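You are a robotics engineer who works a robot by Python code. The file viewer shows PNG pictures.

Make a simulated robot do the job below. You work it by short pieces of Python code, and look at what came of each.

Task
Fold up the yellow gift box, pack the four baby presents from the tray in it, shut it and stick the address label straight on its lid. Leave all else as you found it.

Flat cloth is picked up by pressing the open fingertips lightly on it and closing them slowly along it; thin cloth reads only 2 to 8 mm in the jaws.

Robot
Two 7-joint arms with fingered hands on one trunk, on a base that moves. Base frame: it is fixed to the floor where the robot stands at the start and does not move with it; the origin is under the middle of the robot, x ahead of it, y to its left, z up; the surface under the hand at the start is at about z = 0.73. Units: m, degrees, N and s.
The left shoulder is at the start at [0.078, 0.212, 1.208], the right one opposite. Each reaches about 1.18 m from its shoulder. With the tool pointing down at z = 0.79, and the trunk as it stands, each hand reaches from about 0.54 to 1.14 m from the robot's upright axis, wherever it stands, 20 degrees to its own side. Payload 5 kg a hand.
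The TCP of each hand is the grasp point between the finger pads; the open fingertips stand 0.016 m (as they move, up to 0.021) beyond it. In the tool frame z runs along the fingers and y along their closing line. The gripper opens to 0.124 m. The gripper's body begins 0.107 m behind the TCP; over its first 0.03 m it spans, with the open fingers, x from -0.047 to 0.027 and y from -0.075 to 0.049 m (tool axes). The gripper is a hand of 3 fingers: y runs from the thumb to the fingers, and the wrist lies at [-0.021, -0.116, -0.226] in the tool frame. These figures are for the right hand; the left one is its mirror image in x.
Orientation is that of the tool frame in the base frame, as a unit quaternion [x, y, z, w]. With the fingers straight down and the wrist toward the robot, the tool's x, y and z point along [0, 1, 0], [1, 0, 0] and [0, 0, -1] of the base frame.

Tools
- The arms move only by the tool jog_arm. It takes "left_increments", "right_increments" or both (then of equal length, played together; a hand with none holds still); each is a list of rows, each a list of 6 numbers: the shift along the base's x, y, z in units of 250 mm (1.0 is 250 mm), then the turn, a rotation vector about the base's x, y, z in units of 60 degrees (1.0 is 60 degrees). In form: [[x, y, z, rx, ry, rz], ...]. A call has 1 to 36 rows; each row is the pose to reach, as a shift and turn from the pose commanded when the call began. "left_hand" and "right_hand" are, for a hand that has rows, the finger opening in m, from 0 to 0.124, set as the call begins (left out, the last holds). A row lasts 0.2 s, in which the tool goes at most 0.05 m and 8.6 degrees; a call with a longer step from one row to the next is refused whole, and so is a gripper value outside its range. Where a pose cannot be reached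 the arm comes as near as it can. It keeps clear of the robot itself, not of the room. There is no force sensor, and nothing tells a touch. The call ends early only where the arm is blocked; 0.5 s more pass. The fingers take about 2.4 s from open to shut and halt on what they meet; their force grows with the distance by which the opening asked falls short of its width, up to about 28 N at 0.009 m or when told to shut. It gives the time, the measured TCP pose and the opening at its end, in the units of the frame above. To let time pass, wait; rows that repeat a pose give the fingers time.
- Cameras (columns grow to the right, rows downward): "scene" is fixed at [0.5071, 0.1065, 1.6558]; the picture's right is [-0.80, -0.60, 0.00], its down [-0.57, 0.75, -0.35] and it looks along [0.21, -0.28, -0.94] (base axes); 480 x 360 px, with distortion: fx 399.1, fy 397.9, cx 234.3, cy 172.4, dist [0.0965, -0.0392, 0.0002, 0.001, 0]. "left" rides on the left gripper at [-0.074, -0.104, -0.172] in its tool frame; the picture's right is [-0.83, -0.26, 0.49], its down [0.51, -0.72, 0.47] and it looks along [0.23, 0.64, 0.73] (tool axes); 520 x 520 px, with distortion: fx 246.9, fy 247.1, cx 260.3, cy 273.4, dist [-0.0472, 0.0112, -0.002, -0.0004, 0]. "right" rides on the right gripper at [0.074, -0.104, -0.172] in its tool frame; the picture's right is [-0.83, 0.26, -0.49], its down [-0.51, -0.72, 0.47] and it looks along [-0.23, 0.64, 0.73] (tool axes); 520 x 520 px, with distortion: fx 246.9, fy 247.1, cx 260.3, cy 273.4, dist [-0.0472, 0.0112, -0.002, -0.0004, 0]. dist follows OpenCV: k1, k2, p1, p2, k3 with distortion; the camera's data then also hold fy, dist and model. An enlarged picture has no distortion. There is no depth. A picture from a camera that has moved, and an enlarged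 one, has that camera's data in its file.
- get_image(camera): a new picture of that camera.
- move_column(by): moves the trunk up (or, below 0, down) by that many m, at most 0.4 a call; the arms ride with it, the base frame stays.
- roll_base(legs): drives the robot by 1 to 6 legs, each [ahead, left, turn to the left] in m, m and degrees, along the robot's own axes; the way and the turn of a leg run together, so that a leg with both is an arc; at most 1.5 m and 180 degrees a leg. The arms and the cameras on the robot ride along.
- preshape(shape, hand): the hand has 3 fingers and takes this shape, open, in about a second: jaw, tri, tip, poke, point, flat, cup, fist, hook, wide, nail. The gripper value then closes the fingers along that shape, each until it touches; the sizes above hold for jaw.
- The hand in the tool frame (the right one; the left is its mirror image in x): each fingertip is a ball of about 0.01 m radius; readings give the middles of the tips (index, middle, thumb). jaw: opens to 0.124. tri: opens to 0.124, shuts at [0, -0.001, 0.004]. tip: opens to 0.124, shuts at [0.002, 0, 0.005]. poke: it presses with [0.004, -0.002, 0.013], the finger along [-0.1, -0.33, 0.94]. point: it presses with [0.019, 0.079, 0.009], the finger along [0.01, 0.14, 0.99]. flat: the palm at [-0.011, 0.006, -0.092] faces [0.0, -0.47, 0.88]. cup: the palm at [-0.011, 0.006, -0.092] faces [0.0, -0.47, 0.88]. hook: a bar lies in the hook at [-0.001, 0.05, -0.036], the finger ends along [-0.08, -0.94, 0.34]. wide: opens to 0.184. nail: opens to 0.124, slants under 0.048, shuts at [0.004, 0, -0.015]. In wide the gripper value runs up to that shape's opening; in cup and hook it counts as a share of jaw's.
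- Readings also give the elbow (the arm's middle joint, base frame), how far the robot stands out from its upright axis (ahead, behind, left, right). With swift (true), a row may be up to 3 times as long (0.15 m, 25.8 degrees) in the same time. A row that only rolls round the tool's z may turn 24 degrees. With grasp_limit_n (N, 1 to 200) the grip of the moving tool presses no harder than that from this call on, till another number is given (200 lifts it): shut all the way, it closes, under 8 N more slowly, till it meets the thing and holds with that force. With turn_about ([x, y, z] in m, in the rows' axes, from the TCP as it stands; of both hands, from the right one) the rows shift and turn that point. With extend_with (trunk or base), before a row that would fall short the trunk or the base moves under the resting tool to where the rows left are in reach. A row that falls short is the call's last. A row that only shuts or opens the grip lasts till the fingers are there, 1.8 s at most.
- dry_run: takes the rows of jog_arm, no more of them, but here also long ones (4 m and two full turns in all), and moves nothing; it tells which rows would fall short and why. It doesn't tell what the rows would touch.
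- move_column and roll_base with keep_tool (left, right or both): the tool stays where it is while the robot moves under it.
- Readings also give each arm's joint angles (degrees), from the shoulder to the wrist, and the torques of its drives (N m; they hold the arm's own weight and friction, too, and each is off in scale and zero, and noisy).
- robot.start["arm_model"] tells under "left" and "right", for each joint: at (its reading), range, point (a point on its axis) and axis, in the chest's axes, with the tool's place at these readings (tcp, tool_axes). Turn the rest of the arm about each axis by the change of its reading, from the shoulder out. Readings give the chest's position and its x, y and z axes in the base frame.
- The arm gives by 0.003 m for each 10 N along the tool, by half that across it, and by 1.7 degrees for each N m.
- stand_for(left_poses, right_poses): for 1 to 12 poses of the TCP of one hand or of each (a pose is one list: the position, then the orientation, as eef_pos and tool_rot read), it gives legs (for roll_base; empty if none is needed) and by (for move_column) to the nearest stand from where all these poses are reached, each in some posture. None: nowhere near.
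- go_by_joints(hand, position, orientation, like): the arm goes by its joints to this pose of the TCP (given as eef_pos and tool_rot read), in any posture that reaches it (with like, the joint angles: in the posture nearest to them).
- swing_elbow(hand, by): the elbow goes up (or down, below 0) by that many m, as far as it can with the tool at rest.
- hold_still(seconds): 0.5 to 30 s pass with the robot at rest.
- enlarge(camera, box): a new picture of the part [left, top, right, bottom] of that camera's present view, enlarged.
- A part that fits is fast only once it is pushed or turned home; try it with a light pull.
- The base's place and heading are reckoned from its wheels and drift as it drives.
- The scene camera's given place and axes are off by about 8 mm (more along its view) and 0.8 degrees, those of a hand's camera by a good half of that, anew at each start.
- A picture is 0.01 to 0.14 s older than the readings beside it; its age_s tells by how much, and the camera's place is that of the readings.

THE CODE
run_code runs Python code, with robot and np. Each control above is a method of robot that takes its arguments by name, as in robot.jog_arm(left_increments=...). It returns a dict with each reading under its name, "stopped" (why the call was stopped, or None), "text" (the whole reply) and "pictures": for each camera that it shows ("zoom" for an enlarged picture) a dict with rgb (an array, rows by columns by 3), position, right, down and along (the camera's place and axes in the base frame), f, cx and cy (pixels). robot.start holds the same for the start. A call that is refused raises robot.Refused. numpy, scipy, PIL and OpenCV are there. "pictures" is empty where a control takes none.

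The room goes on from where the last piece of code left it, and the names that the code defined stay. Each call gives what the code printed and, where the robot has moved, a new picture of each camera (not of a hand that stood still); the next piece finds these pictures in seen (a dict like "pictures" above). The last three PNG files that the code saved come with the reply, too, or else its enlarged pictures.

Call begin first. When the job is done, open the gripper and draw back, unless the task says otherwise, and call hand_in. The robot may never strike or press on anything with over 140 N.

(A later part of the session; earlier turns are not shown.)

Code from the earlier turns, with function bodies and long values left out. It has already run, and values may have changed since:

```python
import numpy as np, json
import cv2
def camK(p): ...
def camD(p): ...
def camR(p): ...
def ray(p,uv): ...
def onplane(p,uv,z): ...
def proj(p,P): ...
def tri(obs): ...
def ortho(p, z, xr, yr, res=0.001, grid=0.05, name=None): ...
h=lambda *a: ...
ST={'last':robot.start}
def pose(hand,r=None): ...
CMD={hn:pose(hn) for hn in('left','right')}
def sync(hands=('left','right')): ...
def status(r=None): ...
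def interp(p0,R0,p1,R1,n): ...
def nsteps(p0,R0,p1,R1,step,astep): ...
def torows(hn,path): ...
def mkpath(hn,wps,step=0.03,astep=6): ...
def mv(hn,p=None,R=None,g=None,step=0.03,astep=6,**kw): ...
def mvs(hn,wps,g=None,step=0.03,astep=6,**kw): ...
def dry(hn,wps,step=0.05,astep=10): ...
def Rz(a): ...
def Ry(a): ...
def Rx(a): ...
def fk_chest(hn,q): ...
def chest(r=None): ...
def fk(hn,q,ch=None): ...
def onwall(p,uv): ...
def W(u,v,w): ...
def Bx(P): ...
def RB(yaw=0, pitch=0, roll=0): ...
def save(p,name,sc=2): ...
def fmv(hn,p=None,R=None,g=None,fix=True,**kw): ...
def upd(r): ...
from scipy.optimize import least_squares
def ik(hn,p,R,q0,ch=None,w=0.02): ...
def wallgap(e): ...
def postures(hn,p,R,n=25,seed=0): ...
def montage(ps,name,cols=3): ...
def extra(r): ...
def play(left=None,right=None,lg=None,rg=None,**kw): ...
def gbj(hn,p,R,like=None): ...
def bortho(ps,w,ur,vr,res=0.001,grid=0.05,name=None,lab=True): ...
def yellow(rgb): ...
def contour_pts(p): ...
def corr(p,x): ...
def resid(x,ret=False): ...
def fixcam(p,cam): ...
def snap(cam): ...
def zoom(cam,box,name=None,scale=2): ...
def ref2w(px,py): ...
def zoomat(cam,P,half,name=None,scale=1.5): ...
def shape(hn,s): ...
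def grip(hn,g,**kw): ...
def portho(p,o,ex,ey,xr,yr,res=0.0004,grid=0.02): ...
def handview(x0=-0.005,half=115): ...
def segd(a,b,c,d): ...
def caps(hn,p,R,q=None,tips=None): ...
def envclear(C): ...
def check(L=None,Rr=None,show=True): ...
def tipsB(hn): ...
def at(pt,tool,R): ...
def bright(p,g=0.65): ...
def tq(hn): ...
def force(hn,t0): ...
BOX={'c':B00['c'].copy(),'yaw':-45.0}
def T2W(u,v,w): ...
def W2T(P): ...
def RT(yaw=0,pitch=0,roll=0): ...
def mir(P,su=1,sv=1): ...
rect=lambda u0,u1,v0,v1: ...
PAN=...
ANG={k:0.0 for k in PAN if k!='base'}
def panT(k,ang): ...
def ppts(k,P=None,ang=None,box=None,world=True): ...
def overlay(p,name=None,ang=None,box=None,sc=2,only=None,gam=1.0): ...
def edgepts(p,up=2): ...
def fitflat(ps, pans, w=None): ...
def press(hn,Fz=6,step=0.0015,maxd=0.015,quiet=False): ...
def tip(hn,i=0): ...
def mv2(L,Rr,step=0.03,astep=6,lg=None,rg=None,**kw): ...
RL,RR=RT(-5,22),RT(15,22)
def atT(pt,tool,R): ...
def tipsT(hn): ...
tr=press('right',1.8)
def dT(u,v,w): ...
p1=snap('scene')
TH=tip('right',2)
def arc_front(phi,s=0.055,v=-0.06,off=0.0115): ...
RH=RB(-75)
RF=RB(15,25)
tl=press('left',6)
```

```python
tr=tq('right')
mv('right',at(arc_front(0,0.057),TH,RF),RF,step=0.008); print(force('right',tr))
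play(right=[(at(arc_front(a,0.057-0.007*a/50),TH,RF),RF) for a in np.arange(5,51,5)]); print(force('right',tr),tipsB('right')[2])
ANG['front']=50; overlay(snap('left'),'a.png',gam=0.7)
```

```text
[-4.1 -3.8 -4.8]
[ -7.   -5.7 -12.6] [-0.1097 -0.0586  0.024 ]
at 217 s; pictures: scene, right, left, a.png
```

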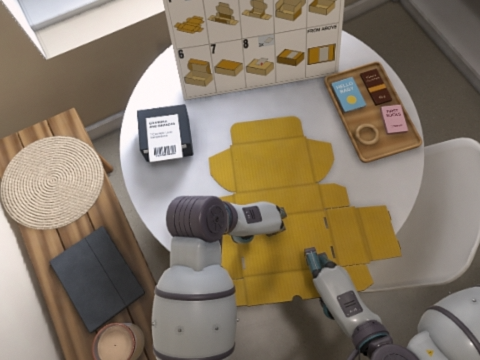

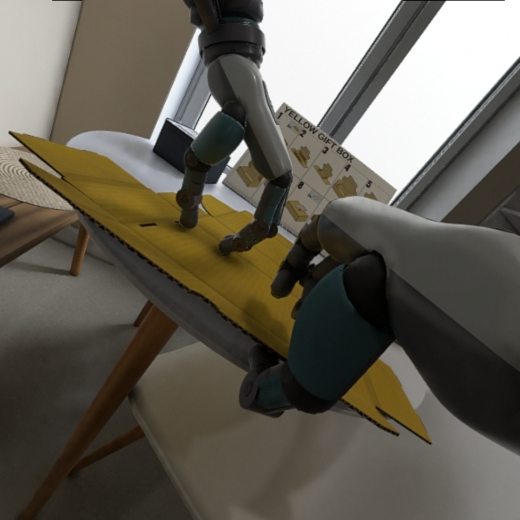

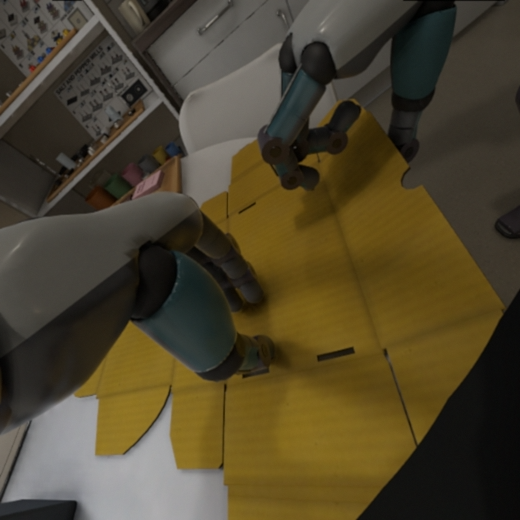

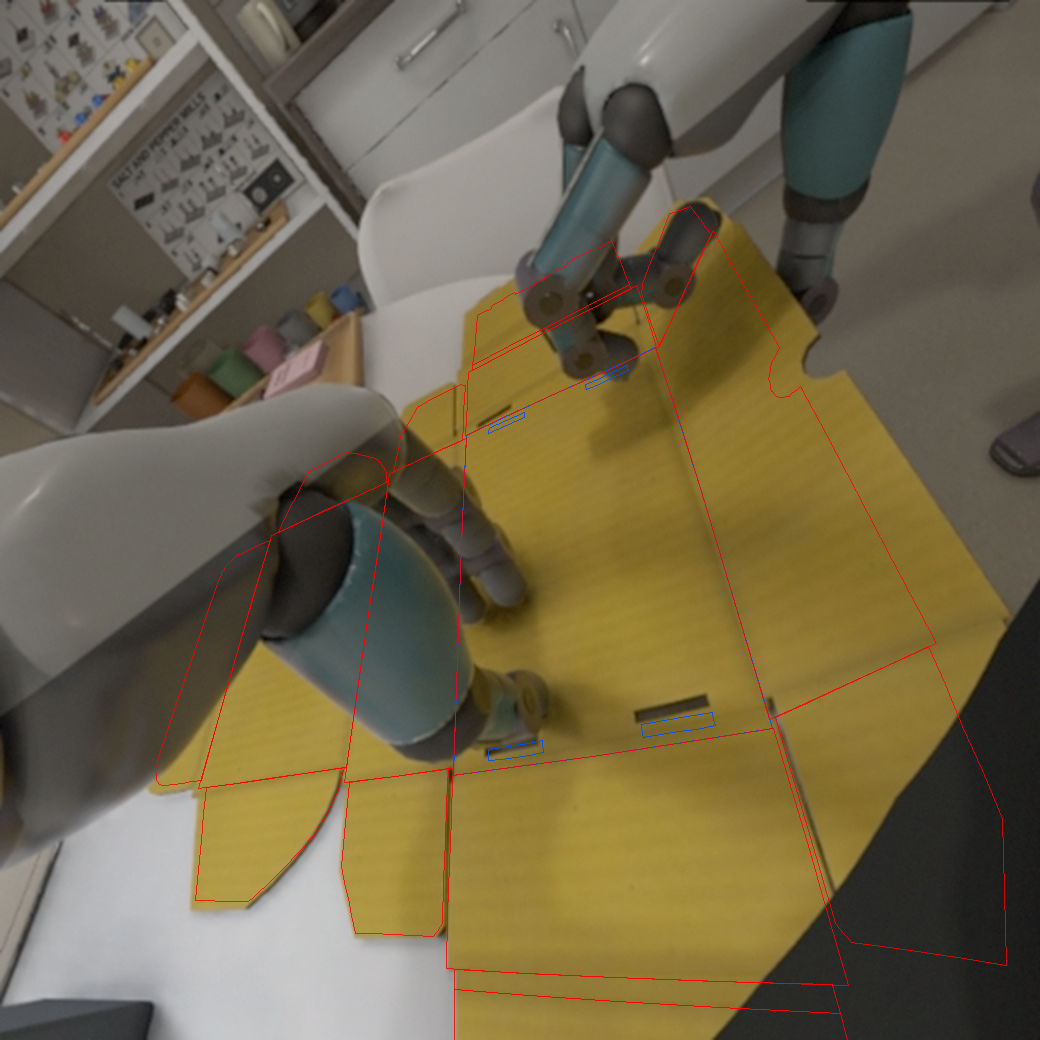

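```python
print(force('left',tl),tipsB('left'))
play(right=[(at(arc_front(a,0.057-0.007*a/50),TH,RF),RF) for a in np.arange(45,-1,-5)]); print(force('right',tr),tipsB('right')[2],force('left',tl))
ANG['front']=0
pl,pr,p1=snap('left'),snap('right'),snap('scene')
fitflat([p1,pl],['beL','beR','wingL','wingR','tuck','inL','inR','sideL','sideR'])
montage([overlay(pl,gam=0.7,sc=1.5),overlay(pr,sc=1.5)],'a.png',2)
```

```text
[ 4.6 -0.  15.6] [[0.0261 0.0331 0.0185]
 [0.0485 0.0368 0.0167]
 [0.0193 0.0871 0.019 ]]
[-1.  -2.2 -7.9] [-0.1248 -0.0581 -0.0148] [ 1.8 -0.8  6.9]
box in table frame [-0.0832  0.0161  0.    ] -2.75 inliers 0.34
at 220 s; pictures: scene, right, left, a.png
```

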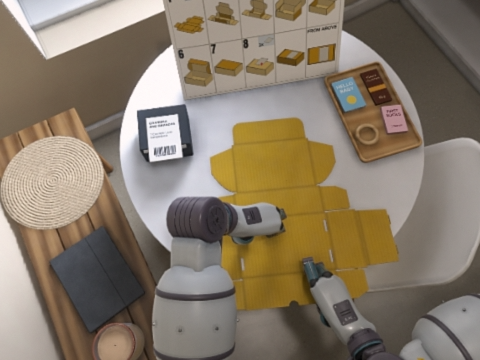

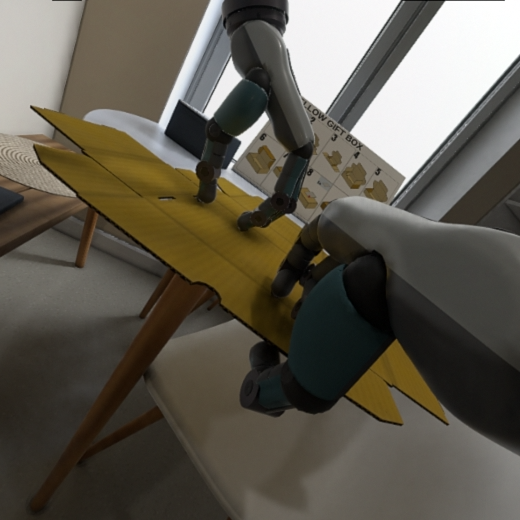

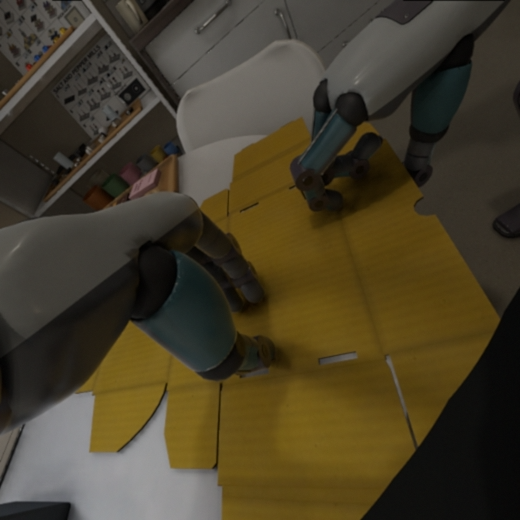

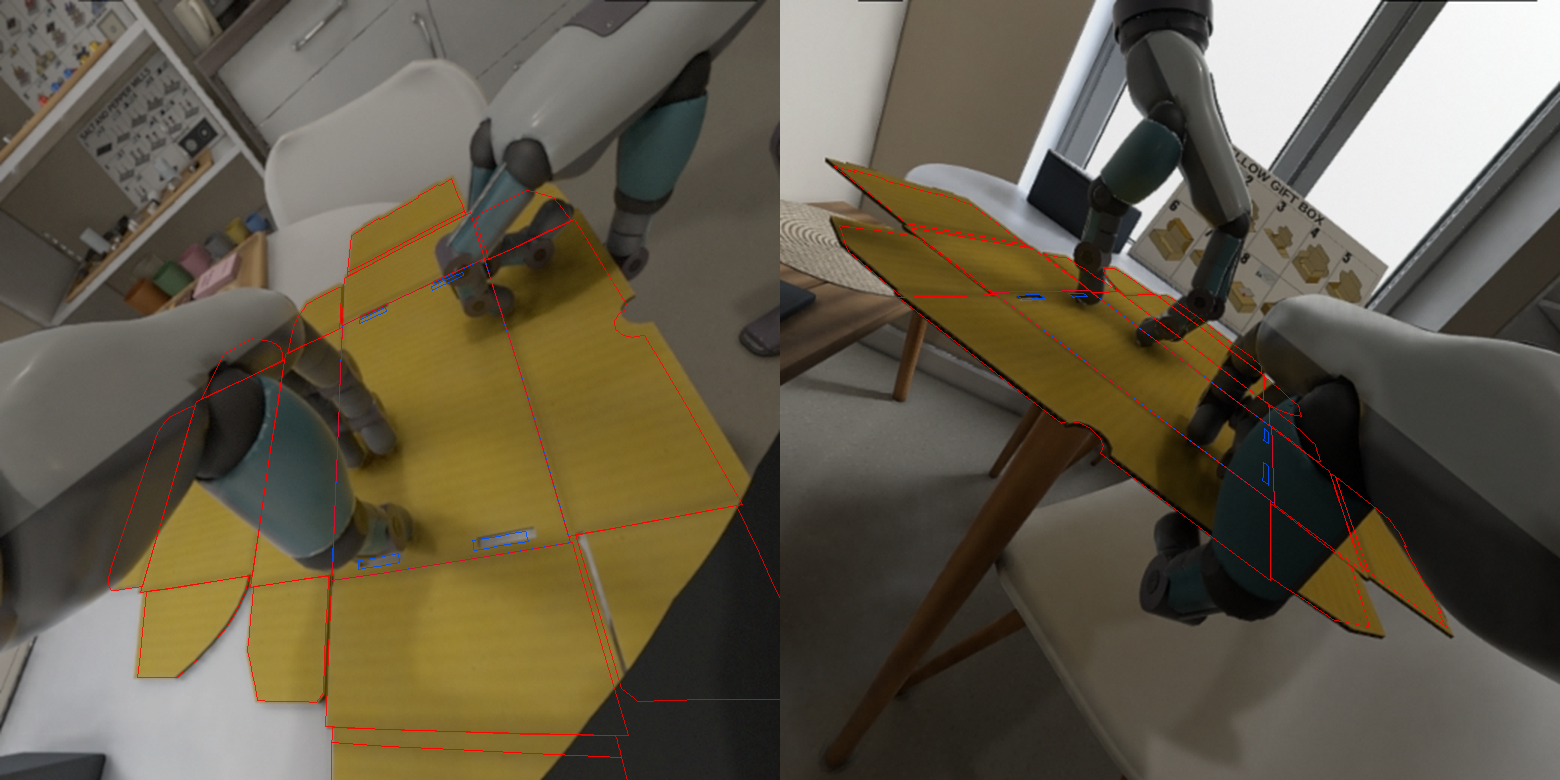

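```python
mv('right',at(arc_front(0,0.057)+[-0.002,0,0.002],TH,RF),RF)
mv('left',CMD['left'][0]+[0,0,0.015]); RH=RB(-80)
check((W(-0.036,0.045,0.016),RH),(at(arc_front(90,0.05),TH,RF),RF))
check((W(-0.036,0.045,0.016),RH),(at(arc_front(0,0.05),TH,RF),RF))
fmv('left',W(-0.036,0.045,0.03),RH); fmv('left',W(-0.036,0.045,0.022),RH); tl=press('left',9); print(tipsB('left'))
tr=tq('right')
play(right=[(at(arc_front(a,0.057-0.007*a/50),TH,RF),RF) for a in np.arange(5,51,5)]); print(force('right',tr),tipsB('right')[2],force('left',tl))
ANG['front']=45; overlay(snap('left'),'a.png',gam=0.7)
```

```text
left q=[ 59.  35. -24.  95.  77. -92. -64.] e=0.0001 elb=[0.38 0.39 0.87] | left env 0.089 ('palm', 'table') | right q=[ 84.  22. -90. 116.  -8. -93.  88.] e=0.0002 elb=[ 0.03 -0.37  0.93] | right env 0.061 ('fore', 'chair') | hands 0.011 ('index', 'index')
left q=[ 59.  35. -24.  95.  77. -92. -64.] e=0.0001 elb=[0.38 0.39 0.87] | left env 0.089 ('palm', 'table') | right q=[ 79.  20. -94. 114. -14. -93.  92.] e=0.0000 elb=[ 0.02 -0.35  0.9 ] | right env 0.038 ('fore', 'chair') | hands 0.029 ('index', 'index')
press left [(0.0175, 0.0018, -1.2), (0.016, 0.0021, 1.5), (0.0145, 0.0034, 5.4), (0.013, 0.0048, 9.8)] tips w [0.0129 0.0125 0.0137]
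[[-0.0389  0.0145  0.0129]
 [-0.0162  0.0184  0.0125]
 [-0.0414  0.0751  0.0137]]
[-3.8 -1.2 -4.1] [-0.1086 -0.0594  0.0261] [2.5 0.6 9.7]
at 230 s; pictures: scene, right, left, a.png
```

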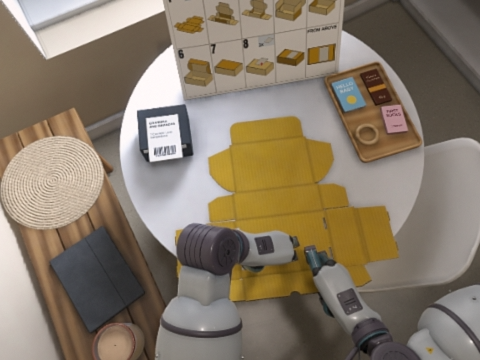

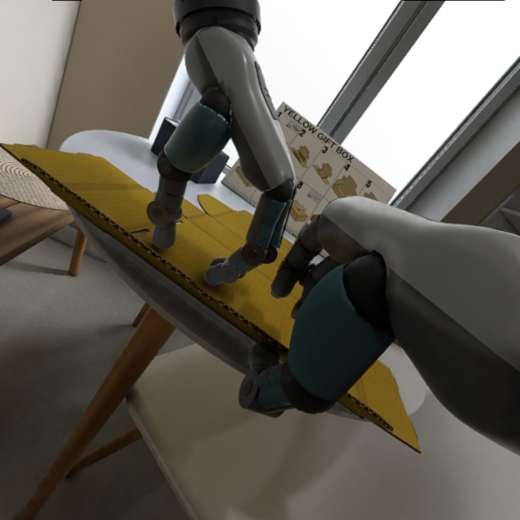

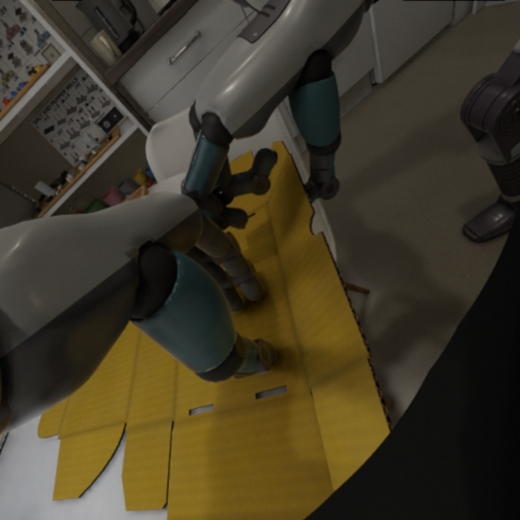

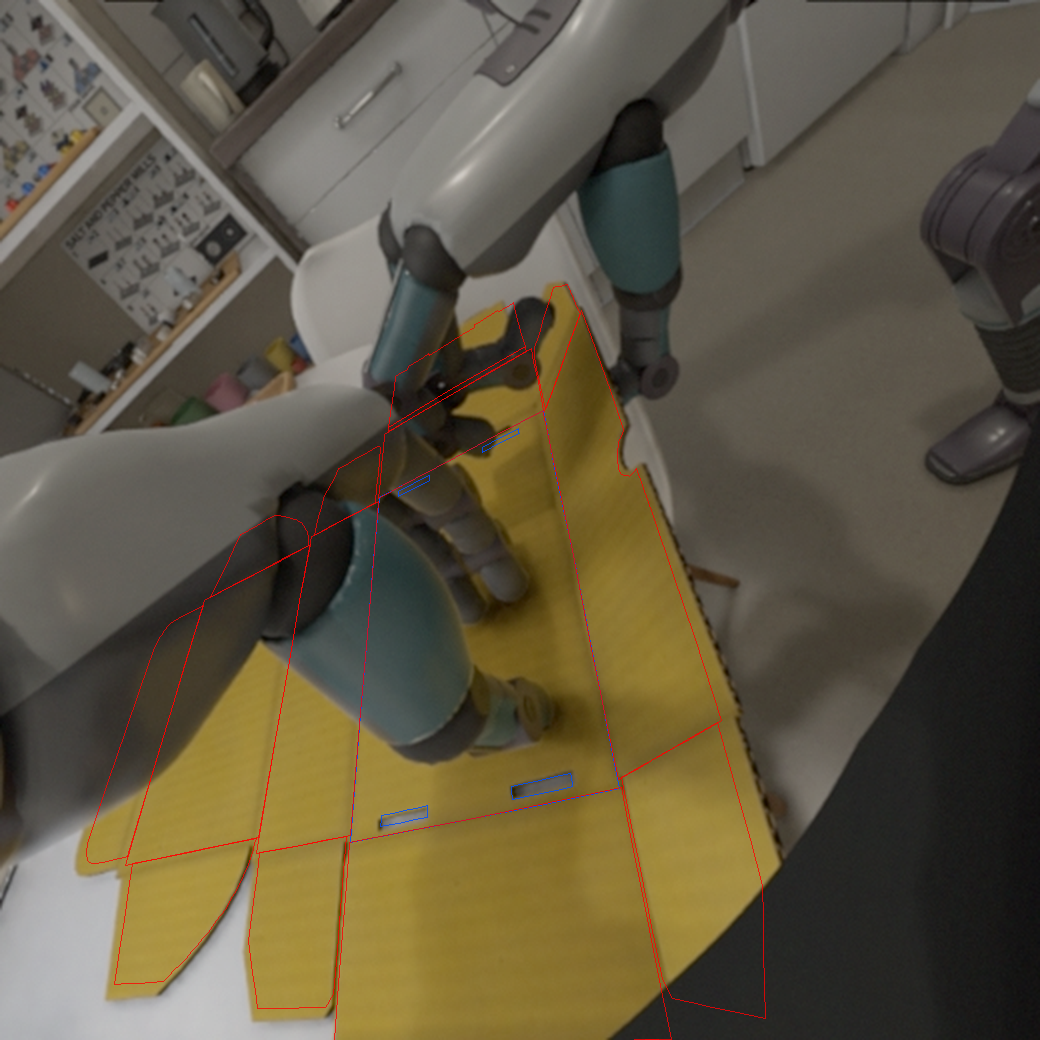

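```python
play(right=[(at(arc_front(a,0.05,-0.066),TH,RF),RF) for a in np.arange(55,96,5)]); print(force('right',tr),tipsB('right')[2],force('left',tl))
ANG['front']=92; A=overlay(snap('left'),gam=0.7,sc=1.5)
play(right=[(at(arc_front(a,0.05,-0.066),TH,RF),RF) for a in np.arange(85,24,-10)])
ANG['front']=50; B=overlay(snap('left'),gam=0.7,sc=1.5); montage([A,B],'a.png',2)
```

```text
[-3.1 -1.8 -2.8] [-0.0744 -0.0653  0.0486] [2.7 2.6 9.1]
at 234 s; pictures: scene, right, a.png
```

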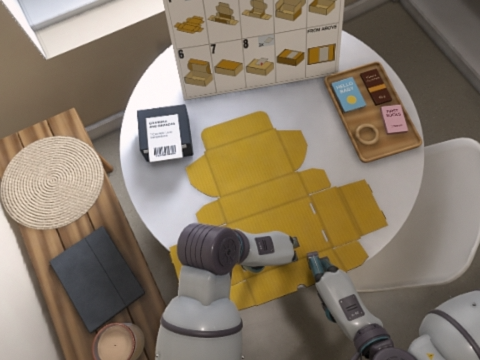

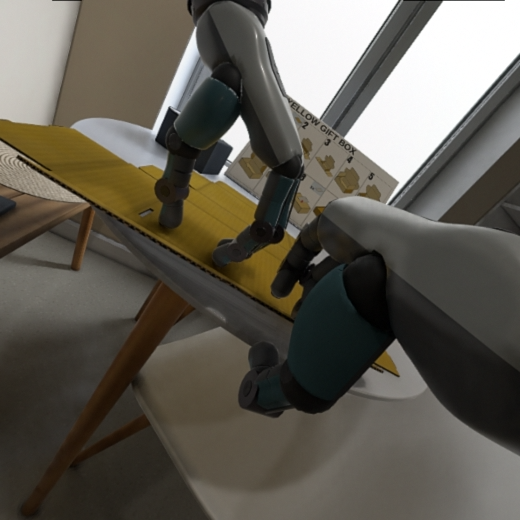

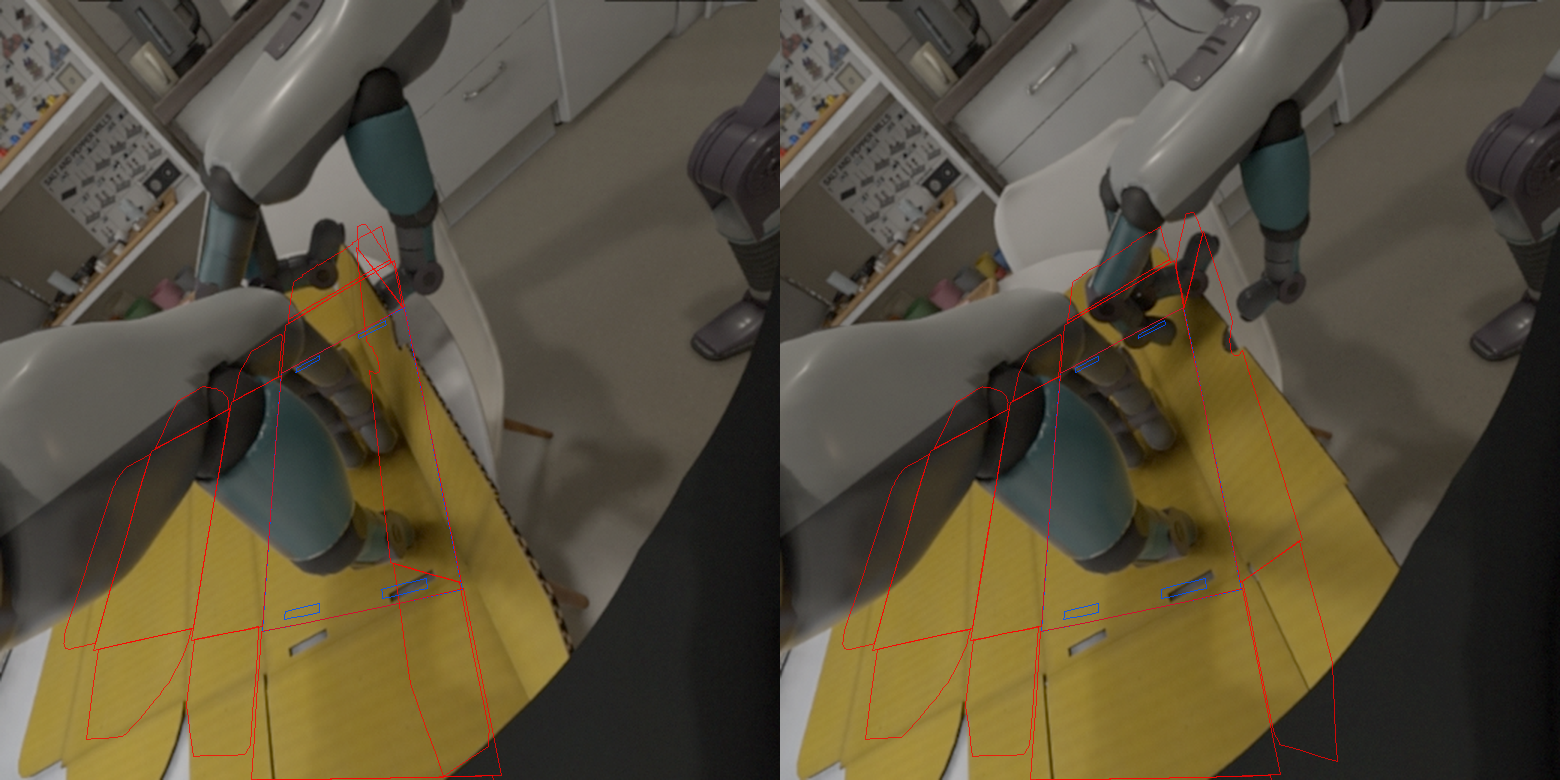

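```python
mv('right',CMD['right'][0]+dT(-0.02,0,0.0)); mv('right',CMD['right'][0]+dT(0.0,0,0.07))
mv('left',CMD['left'][0]+[0,0,0.08])
mv2((T2W(-0.03,0.20,0.13),RT(-25,15)),(T2W(-0.03,-0.2,0.10),RT(35,25))); status()
ANG['front']=30; BOX['yaw']=-35; BOX['c']=T2W(-0.065,0.02,0)
pl,pr,p1=snap('left'),snap('right'),snap('scene')
fitflat([p1,pl,pr],['beL','beR','inL','inR','sideL','sideR'])
montage([overlay(pl,gam=0.7,sc=1.5),overlay(pr,sc=1.5)],'a.png',2); overlay(p1,'b.png')
```

```text
left [ 0.6984 -0.0021  0.862 ] err [-0.0003  0.0001  0.0005] aerr [-0.  -0.3  0.1] gap 0.0417 q [52.6, 36.3, -3.7, 100.2, 60.8, -70.4, -23.1] elb [0.3611 0.4328 0.866 ] wallgap 0.266
right [ 0.4146 -0.284   0.8264] err [-0.0013  0.001  -0.0051] aerr [-0.2  0.   0.1] gap 0.0444 q [93.4, 51.8, -89.0, 120.7, 6.6, -47.4, 74.3] elb [-0.1565 -0.4974  1.0613] wallgap 1.326
t 240.1 stopped None
box in table frame [-0.0627  0.0259  0.    ] 11.34 inliers 0.46
at 240 s; pictures: scene, right, left, a.png, b.png
```

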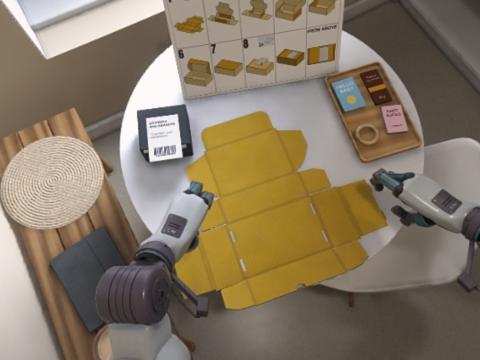

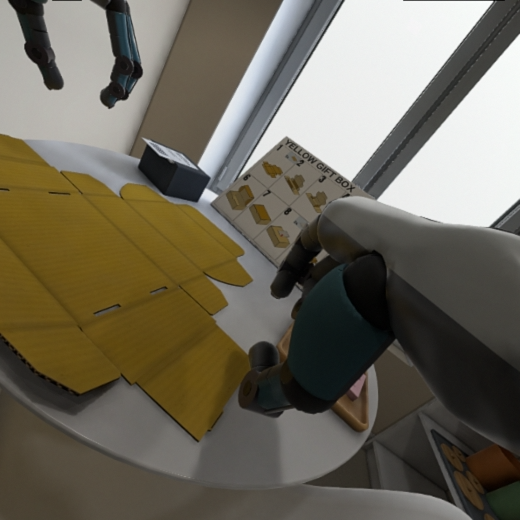

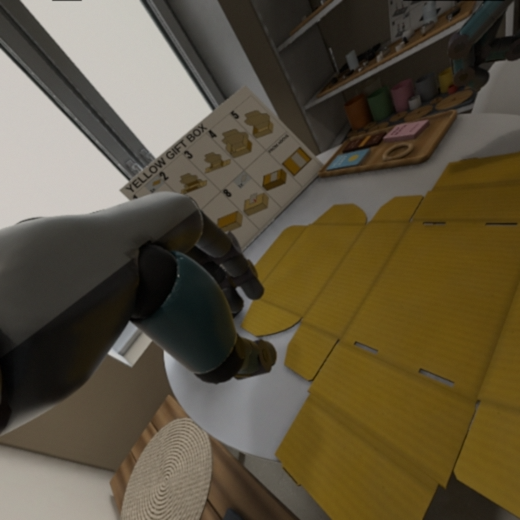

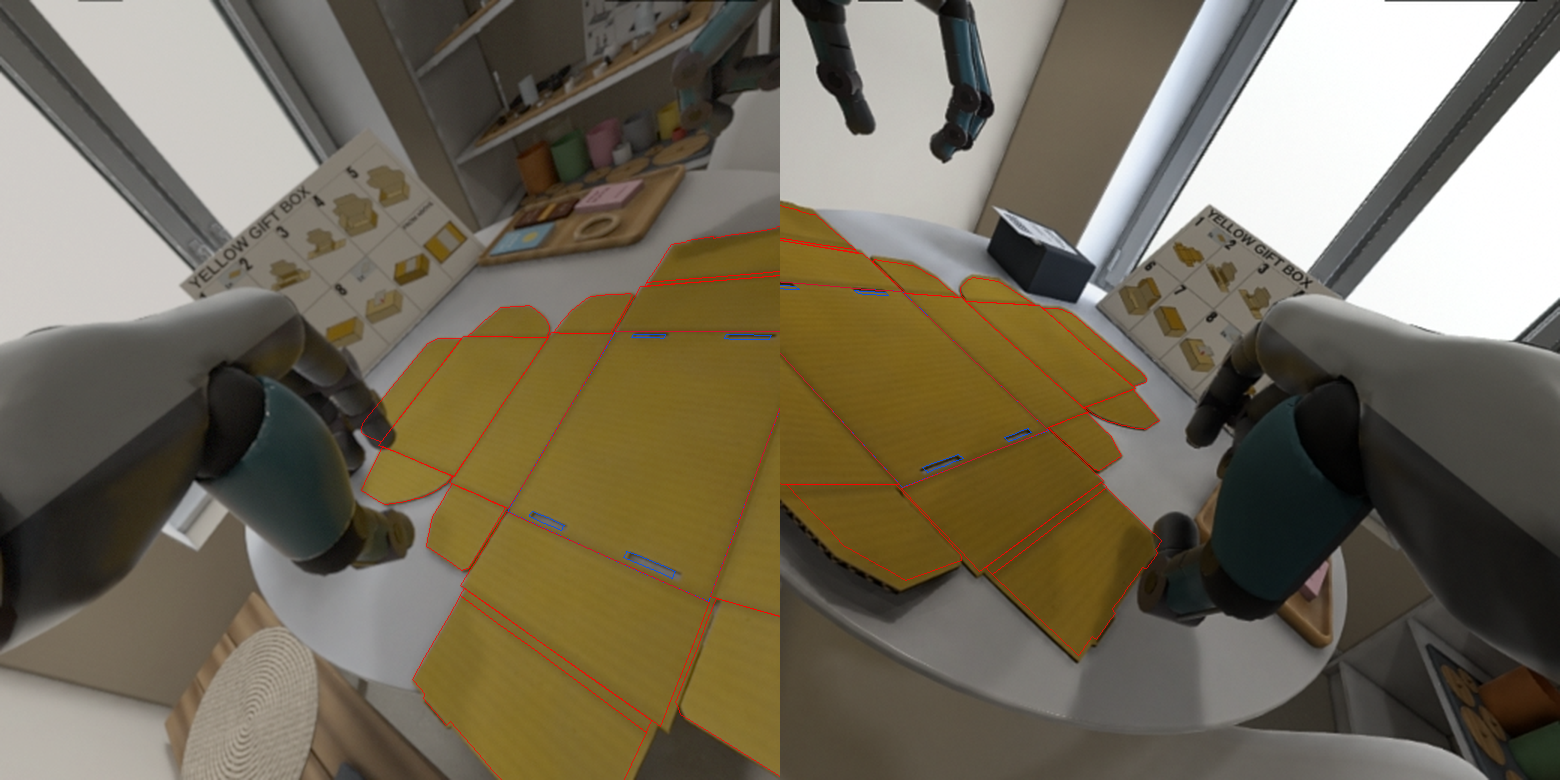

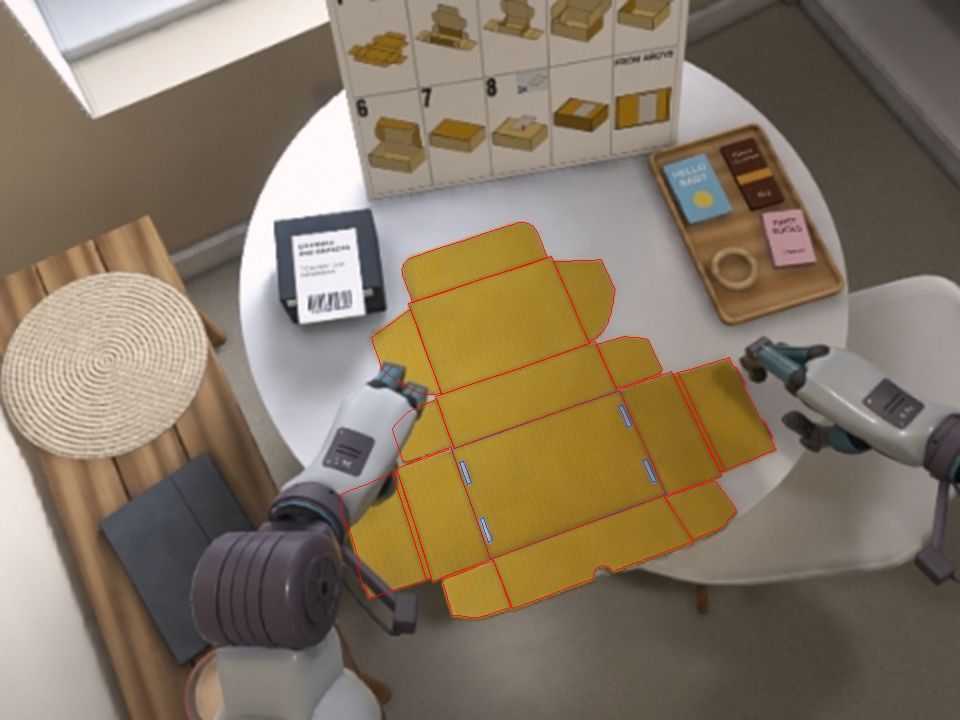

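```python
def ppts(k,P=None,ang=None,box=None,world=True):
    ang=ang or ANG; box=box or BOX; P=np.array(PAN[k][3] if P is None else P,float)
    if P.shape[1]==2: P=np.c_[P,np.zeros(len(P))]
    Rk,tk=panT(k,ang); Q=P@Rk.T+tk
    if box.get('tilt'): hh=np.array([0.067,0,0.002]); Q=Ry(box['tilt']).apply(Q-hh)+hh
    return box['c']+Rz(box['yaw']).apply(Q) if world else Q
_SMP={}
for k in PAN:
    P=np.array(PAN[k][3]); g=np.stack(np.meshgrid(np.arange(P[:,0].min(),P[:,0].max(),0.008),np.arange(P[:,1].min(),P[:,1].max(),0.008)),-1).reshape(-1,2)
    g=[q for q in g if cv2.pointPolygonTest((P*1000).astype(np.float32),tuple(q*1000),False)>=0]
    E=np.vstack([np.linspace(a,b,max(2,int(np.linalg.norm(b-a)/0.004))) for a,b in zip(P,np.roll(P,1,0))])
    _SMP[k]=np.vstack([np.array(g).reshape(-1,2),E])
def boxclear(C,ang=None,box=None,skip=()):
    out=[]; Q={k:ppts(k,_SMP[k],ang,box) for k in PAN}
    for n,(a,b,r) in C.items():
        if n in skip: continue
        d=b-a; L2=d@d+1e-12; best=(9,None)
        for k,P in Q.items():
            t=np.clip((P-a)@d/L2,0,1); m=np.linalg.norm(P-a-t[:,None]*d,axis=1).min()-r
            if m<best[0]: best=(m,k)
        out.append((round(float(best[0]),3),n,best[1]))
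    return sorted(out)
def check(L=None,Rr=None,ang=None,box=None,show=True,tips={}):
    Cs={}; txt=[]
    for hn,ps in(('left',L),('right',Rr)):
        q=np.array(ST['last'][hn+'_joint angles']); p0,R0=CMD[hn]; t=hn
        if ps is not None:
            for p,R in interp(p0,R0,np.array(ps[0]),ps[1],6): q,e,el=ik(hn,p,R,q)
            p0,R0=np.array(ps[0]),ps[1]; t+=f' q={q.round(0).astype(int).tolist()} '+(f'E={e:.3f} ' if e>0.001 else '')+f'elbz={el[2]:.2f}'
        Cs[hn]=caps(hn,p0,R0,q,tips.get(hn)); m=envclear(Cs[hn])
        txt.append(t+f' env {m[0]:.3f} {m[1]}/{m[2]} box {boxclear(Cs[hn],ang,box,("index","middle","thumb"))[:2]}')
    m=min((segd(a[0],a[1],b[0],b[1])-a[2]-b[2],k1,k2) for k1,a in Cs['left'].items() for k2,b in Cs['right'].items())
    if show: print('  '+'\n  '.join(txt)+f' | hands {m[0]:.3f} {m[1:]}')
    return m[0]
def fitang(obs,names,posefree=False):
    # obs: (picture, panel, flat point, pixel)
    def un(x):
        a=dict(ANG); a.update(zip(names,x[:len(names)])); b=dict(BOX)
        if posefree: b['c']=BOX['c']+[x[-3]/1000,x[-2]/1000,0]; b['yaw']=BOX['yaw']+x[-1]
        return a,b
    def f(x):
        a,b=un(x); return np.concatenate([proj(p,ppts(k,[q],a,b))[0]-uv for p,k,q,uv in obs])
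    s_=least_squares(f,np.r_[[ANG[n] for n in names],[0,0,0] if posefree else []]); a,b=un(s_.x); ANG.update(a); BOX.update(b)
    print({n:round(ANG[n],1) for n in names},'px err',np.abs(s_.fun).max().round(1), (W2T(BOX['c']),BOX['yaw']+45) if posefree else '')
fitang([(pr,'feR',(-0.116,-0.167),((902-780)/1.5,588/1.5))],['front'])
THL=TH*[-1,1,1]
def tiltpt(tau,fa,s=0.045,v=0.02):
    a=dict(ANG,front=fa,back=tau); b=dict(BOX,tilt=tau)
    return ppts('front',[(-0.067-s,v,-0.012)],a,b)[0],a,b
RHr=RB(80,0,0)
RLf=RB(-15,25)
nailtips=[[-0.003,0.032,-0.0155],[0.013,-0.004,-0.057],list(THL)]; jaw8=[[0.009,0.05,0.004],[-0.016,0.05,0.005],[0,-0.05,0.002]]
for tau in(0,30,62):
    P,a,b=tiltpt(tau,23+min(tau,10)); print(tau,Bx(P))
    check((P-RLf.apply(THL),RLf),(W(0.108,-0.07,0.015),RHr),a,b,tips={'left':nailtips,'right':jaw8})
```

```text
{'front': np.float64(25.7)} px err 1.4 
0 [-0.1131  0.02    0.0085]
  left q=[22, 15, -5, 125, 16, -53, 0] elbz=0.74 env 0.082 palm/table box [(0.06, 'palm', 'front'), (0.079, 'w2', 'front')]
  right q=[128, 5, -144, 64, 1, 30, 98] elbz=1.24 env 0.088 palm/table box [(0.092, 'palm', 'back'), (0.133, 'w2', 'beR')] | hands 0.133 ('index', 'index')
30 [-0.0802  0.02    0.1036]
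  left q=[33, 19, -7, 128, 17, -65, 7] elbz=0.75 env 0.177 palm/table box [(0.055, 'palm', 'front'), (0.086, 'w2', 'front')]
  right q=[128, 5, -144, 64, 1, 30, 98] elbz=1.24 env 0.088 palm/table box [(0.092, 'palm', 'back'), (0.093, 'cam', 'feR')] | hands 0.097 ('index', 'palm')
62 [-0.0039  0.02    0.1662]
  left q=[46, 21, -9, 121, 20, -70, 9] elbz=0.78 env 0.221 fore/wall box [(0.059, 'palm', 'front'), (0.099, 'w2', 'front')]
  right q=[128, 5, -144, 64, 1, 30, 98] elbz=1.24 env 0.088 palm/table box [(0.001, 'cam', 'feR'), (0.013, 'mount', 'feR')] | hands 0.052 ('index', 'palm')
at 240 s; pictures: none, as the robot has not moved
```

```python
RHr=RB(65,0,18); RLf=RB(-25,25)
tip8=[[0.002,0.05,0.004],[-0.013,-0.004,-0.055],[0,-0.05,0.002]]
for tau in(0,62):
    P,a,b=tiltpt(tau,26+min(tau,10))
    check((P-RLf.apply(THL),RLf),(W(0.106,-0.06,0.015),RHr),a,b,tips={'left':nailtips,'right':tip8})
shape('right','tip'); shape('left','nail'); play(lg=0.044,rg=0.08); upd(robot.hold_still(seconds=0.5)); THL=tip('left',2)
fmv('right',W(0.106,-0.06,0.08),RHr); fmv('right',W(0.106,-0.06,0.024),RHr,step=0.015); print(tipsB('right')); tr=press('right',10)
fmv('left',at((-0.165,0.03,0.09),THL,RLf),RLf); fmv('left',at((-0.16,0.03,0.008),THL,RLf),RLf,step=0.015); status(); print(tipsB('left'))
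```

```text
left q=[24, 20, -5, 123, 30, -52, -9] elbz=0.75 env 0.084 palm/table box [(0.059, 'palm', 'front'), (0.075, 'w2', 'front')]
  right q=[107, 14, -100, 56, 125, -48, -37] elbz=1.09 env 0.082 palm/table box [(0.086, 'palm', 'lid'), (0.124, 'w2', 'beR')] | hands 0.142 ('index', 'thumb')
  left q=[47, 24, -9, 119, 33, -67, 0] elbz=0.80 env 0.199 fore/wall box [(0.059, 'palm', 'front'), (0.095, 'w2', 'front')]
  right q=[107, 14, -100, 56, 125, -48, -37] elbz=1.09 env 0.082 palm/table box [(0.02, 'cam', 'feR'), (0.032, 'mount', 'feR')] | hands 0.081 ('index', 'palm')
tip [[0.0001, 0.0656, 0.0053], [-0.0126, -0.0041, -0.0567], [0.0012, -0.0716, 0.0013]] 0.1181 None
nail [[-0.0008, 0.0695, 0.003], [0.0126, -0.0042, -0.0511], [-0.001, -0.0708, 0.0028]] 0.1138 None
[[ 0.1265 -0.0148  0.0192]
 [ 0.1316 -0.0767  0.0747]
 [ 0.0841 -0.1066  0.0215]]
press right [(0.0165, 0.0004, 3.6), (0.015, 0.0021, 5.6), (0.0135, 0.0035, 7.0), (0.012, 0.0053, 9.9)] tips w [0.0121 0.0681 0.014 ]
left [ 0.459  -0.0209  0.7381] err [ 0.0015 -0.0012 -0.0003] aerr [-0.2  0.   0.1] gap 0.0444 q [17.3, 21.4, -3.0, 127.3, 30.4, -49.7, -8.9] elb [0.0959 0.4819 0.7611] wallgap 0.333
right [ 0.6089 -0.2112  0.7495] err [ 0.0015 -0.0004  0.006 ] aerr [-0.5  0.1  0. ] gap 0.0763 q [105.0, 14.2, -95.7, 55.3, 120.0, -50.2, -35.4] elb [ 0.1338 -0.3687  1.0817] wallgap 1.088
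t 260.1 stopped None
[[-0.103   0.004   0.0335]
 [-0.1428  0.0384  0.0558]
 [-0.1581  0.0297  0.0076]]
at 260 s; pictures: scene, right, left
```

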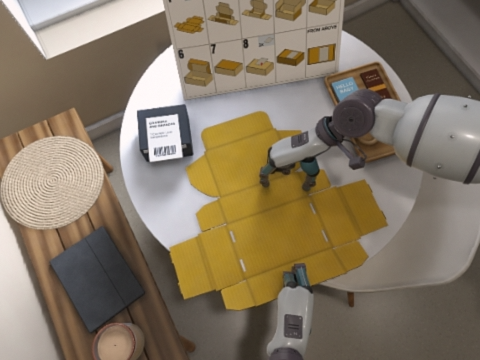

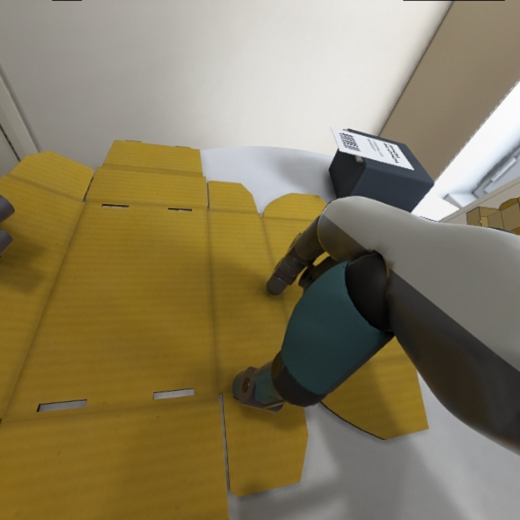

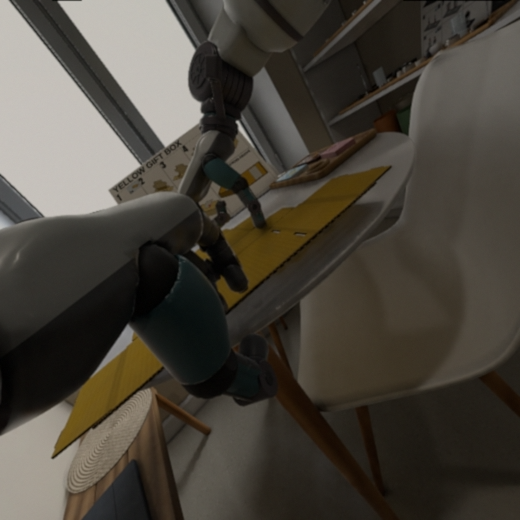

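```python
tl=tq('left')
P,a,b=tiltpt(0,26,0.053,0.03); mv('left',W(-0.14,0.03,0.0115)-RLf.apply(THL),RLf,step=0.01); mv('left',P-RLf.apply(THL),RLf,step=0.008)
path=[(tiltpt(t,26+min(t*0.4,10),0.053-0.005*min(1,t/20),0.03)[0]-RLf.apply(THL),RLf) for t in np.arange(2,36.1,2.5)]
play(left=path); print(tipsB('left')[2],tipsB('right')[:,2],force('right',tr))
P,a,b=tiltpt(34.5,36); montage([overlay(snap('right'),ang=a,box=b,sc=1.5),overlay(snap('scene'),ang=a,box=b,sc=1.6)],'a.png',2)
```

```text
[-0.0669  0.028   0.1156] [0.0129 0.071  0.0153] [ 1.3 -0.9  9.8]
at 265 s; pictures: scene, left, a.png
```

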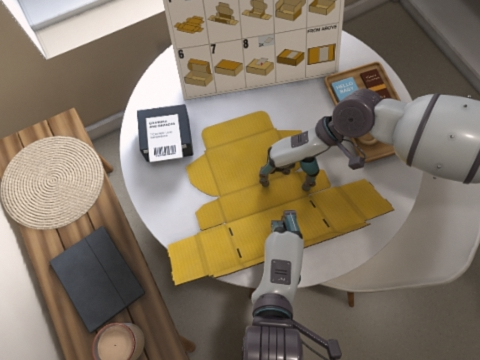

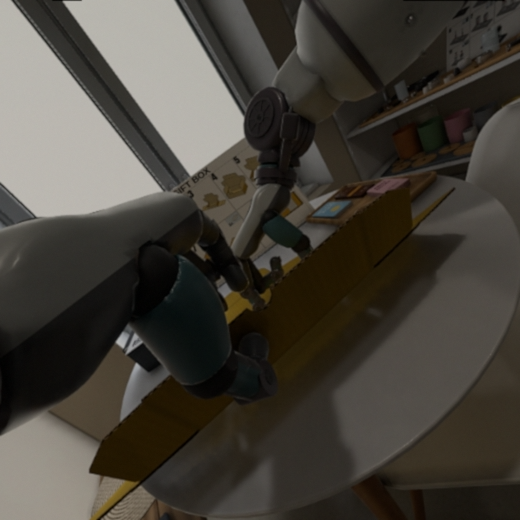

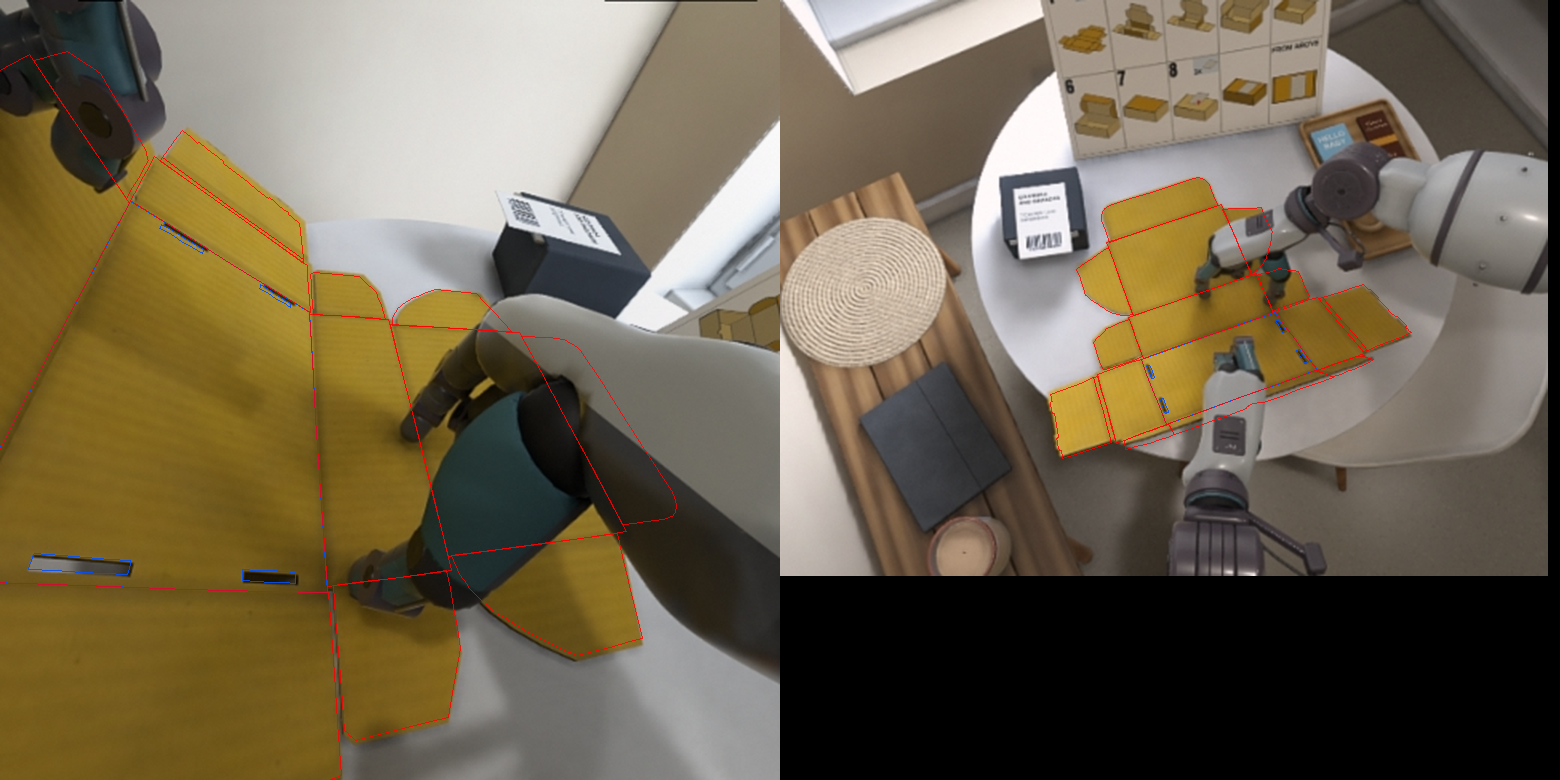

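```python
path=[(tiltpt(t,34,0.048,0.03)[0]-RLf.apply(THL),RLf) for t in np.arange(37.5,66,2.5)]
play(left=path); print(tipsB('left')[2],tipsB('right')[:,2],force('right',tr)); upd(robot.hold_still(seconds=2))
P,a,b=tiltpt(65,30); A=overlay(snap('right'),ang=a,box=b,sc=1.5)
path=[(tiltpt(t,30,0.05,0.03)[0]-RLf.apply(THL),RLf) for t in np.arange(62,9,-4)]
play(left=path)
P,a,b=tiltpt(25,26); pr=snap('right'); montage([A,overlay(pr,ang=a,box=b,sc=1.5)],'a.png',2)
```

```text
[0.0094 0.0297 0.1706] [0.0131 0.0709 0.0151] [ 1.  -1.2  9.7]
at 274 s; pictures: scene, left, a.png
```

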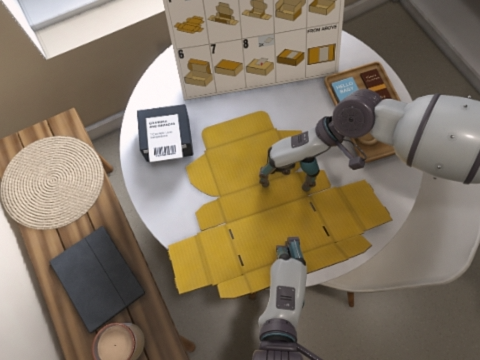

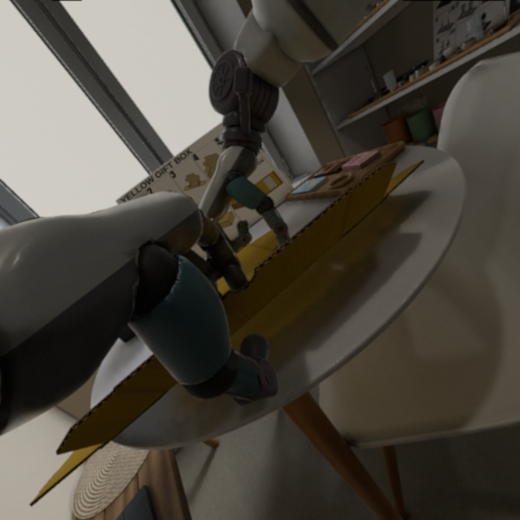

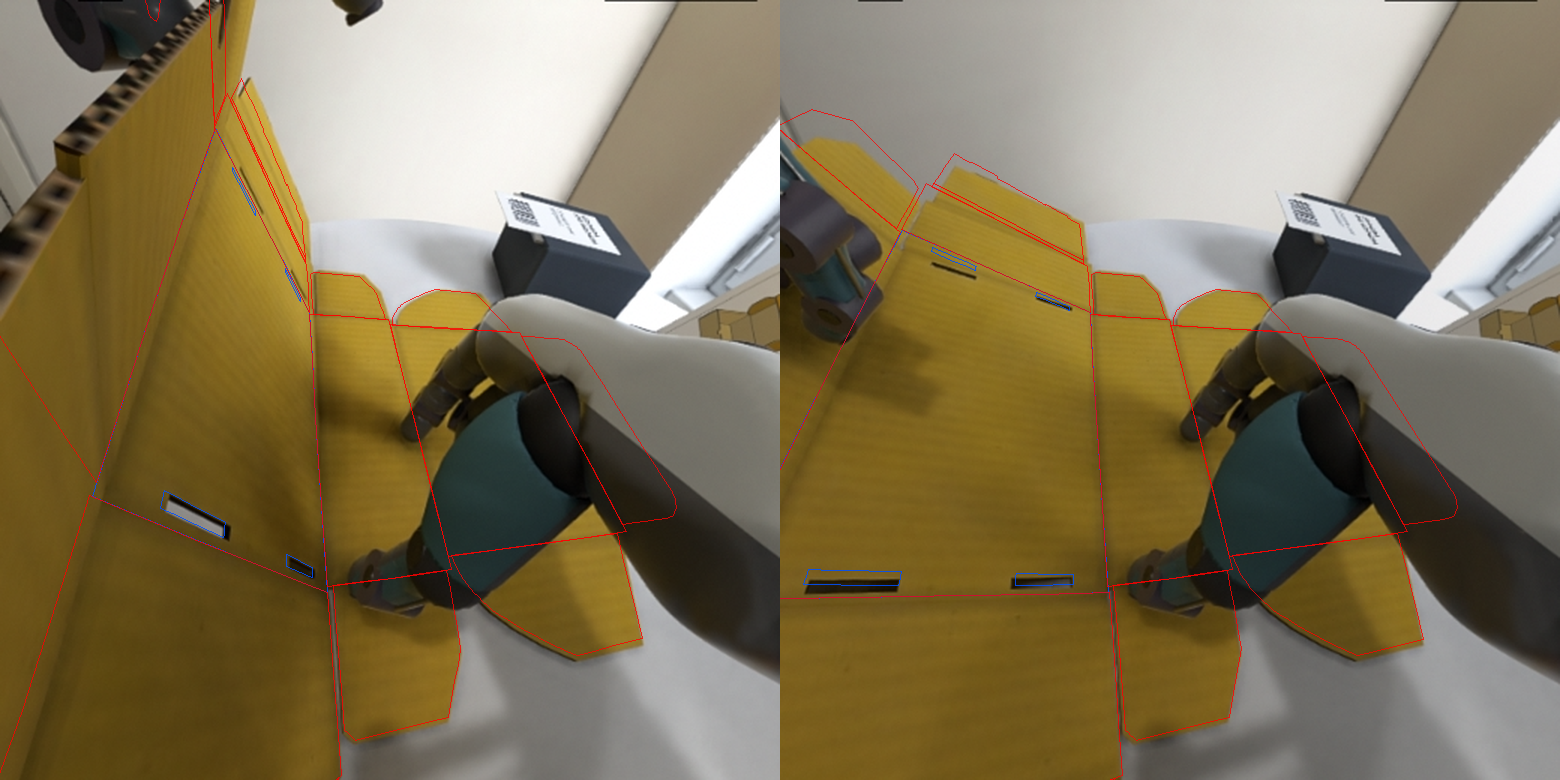

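```python
mv('left',CMD['left'][0]+Rz(BOX['yaw']).apply([-0.035,0,0.02])); mv('left',CMD['left'][0]+[0,0,0.1])
pr0=snap('right')
mv('right',CMD['right'][0]+[0,0,0.06],step=0.01)
mv2((W(0.0,0.19,0.17),RB(-35,15)),(W(0.02,-0.2,0.15),RB(40,15))); status()
pl,pr,p1=snap('left'),snap('right'),snap('scene')
montage([overlay(pl,gam=0.7,sc=1.5),overlay(pr,sc=1.5)],'a.png',2)
```

```text
left [0.6592 0.0555 0.8986] err [ 0.0014 -0.0005 -0.0029] aerr [-0.4  0.3  0.4] gap 0.0435 q [46.0, 39.2, 4.6, 110.0, 63.3, -75.1, -18.9] elb [0.3326 0.4783 0.8593] wallgap 0.237
right [ 0.4586 -0.2784  0.8822] err [0.0003 0.0013 0.0007] aerr [-0.   0.2 -0.2] gap 0.0812 q [120.4, 46.4, -107.6, 111.9, 43.8, -31.4, 52.1] elb [-0.0868 -0.507   1.1985] wallgap 1.306
t 279.2 stopped None
at 279 s; pictures: scene, right, left, a.png
```

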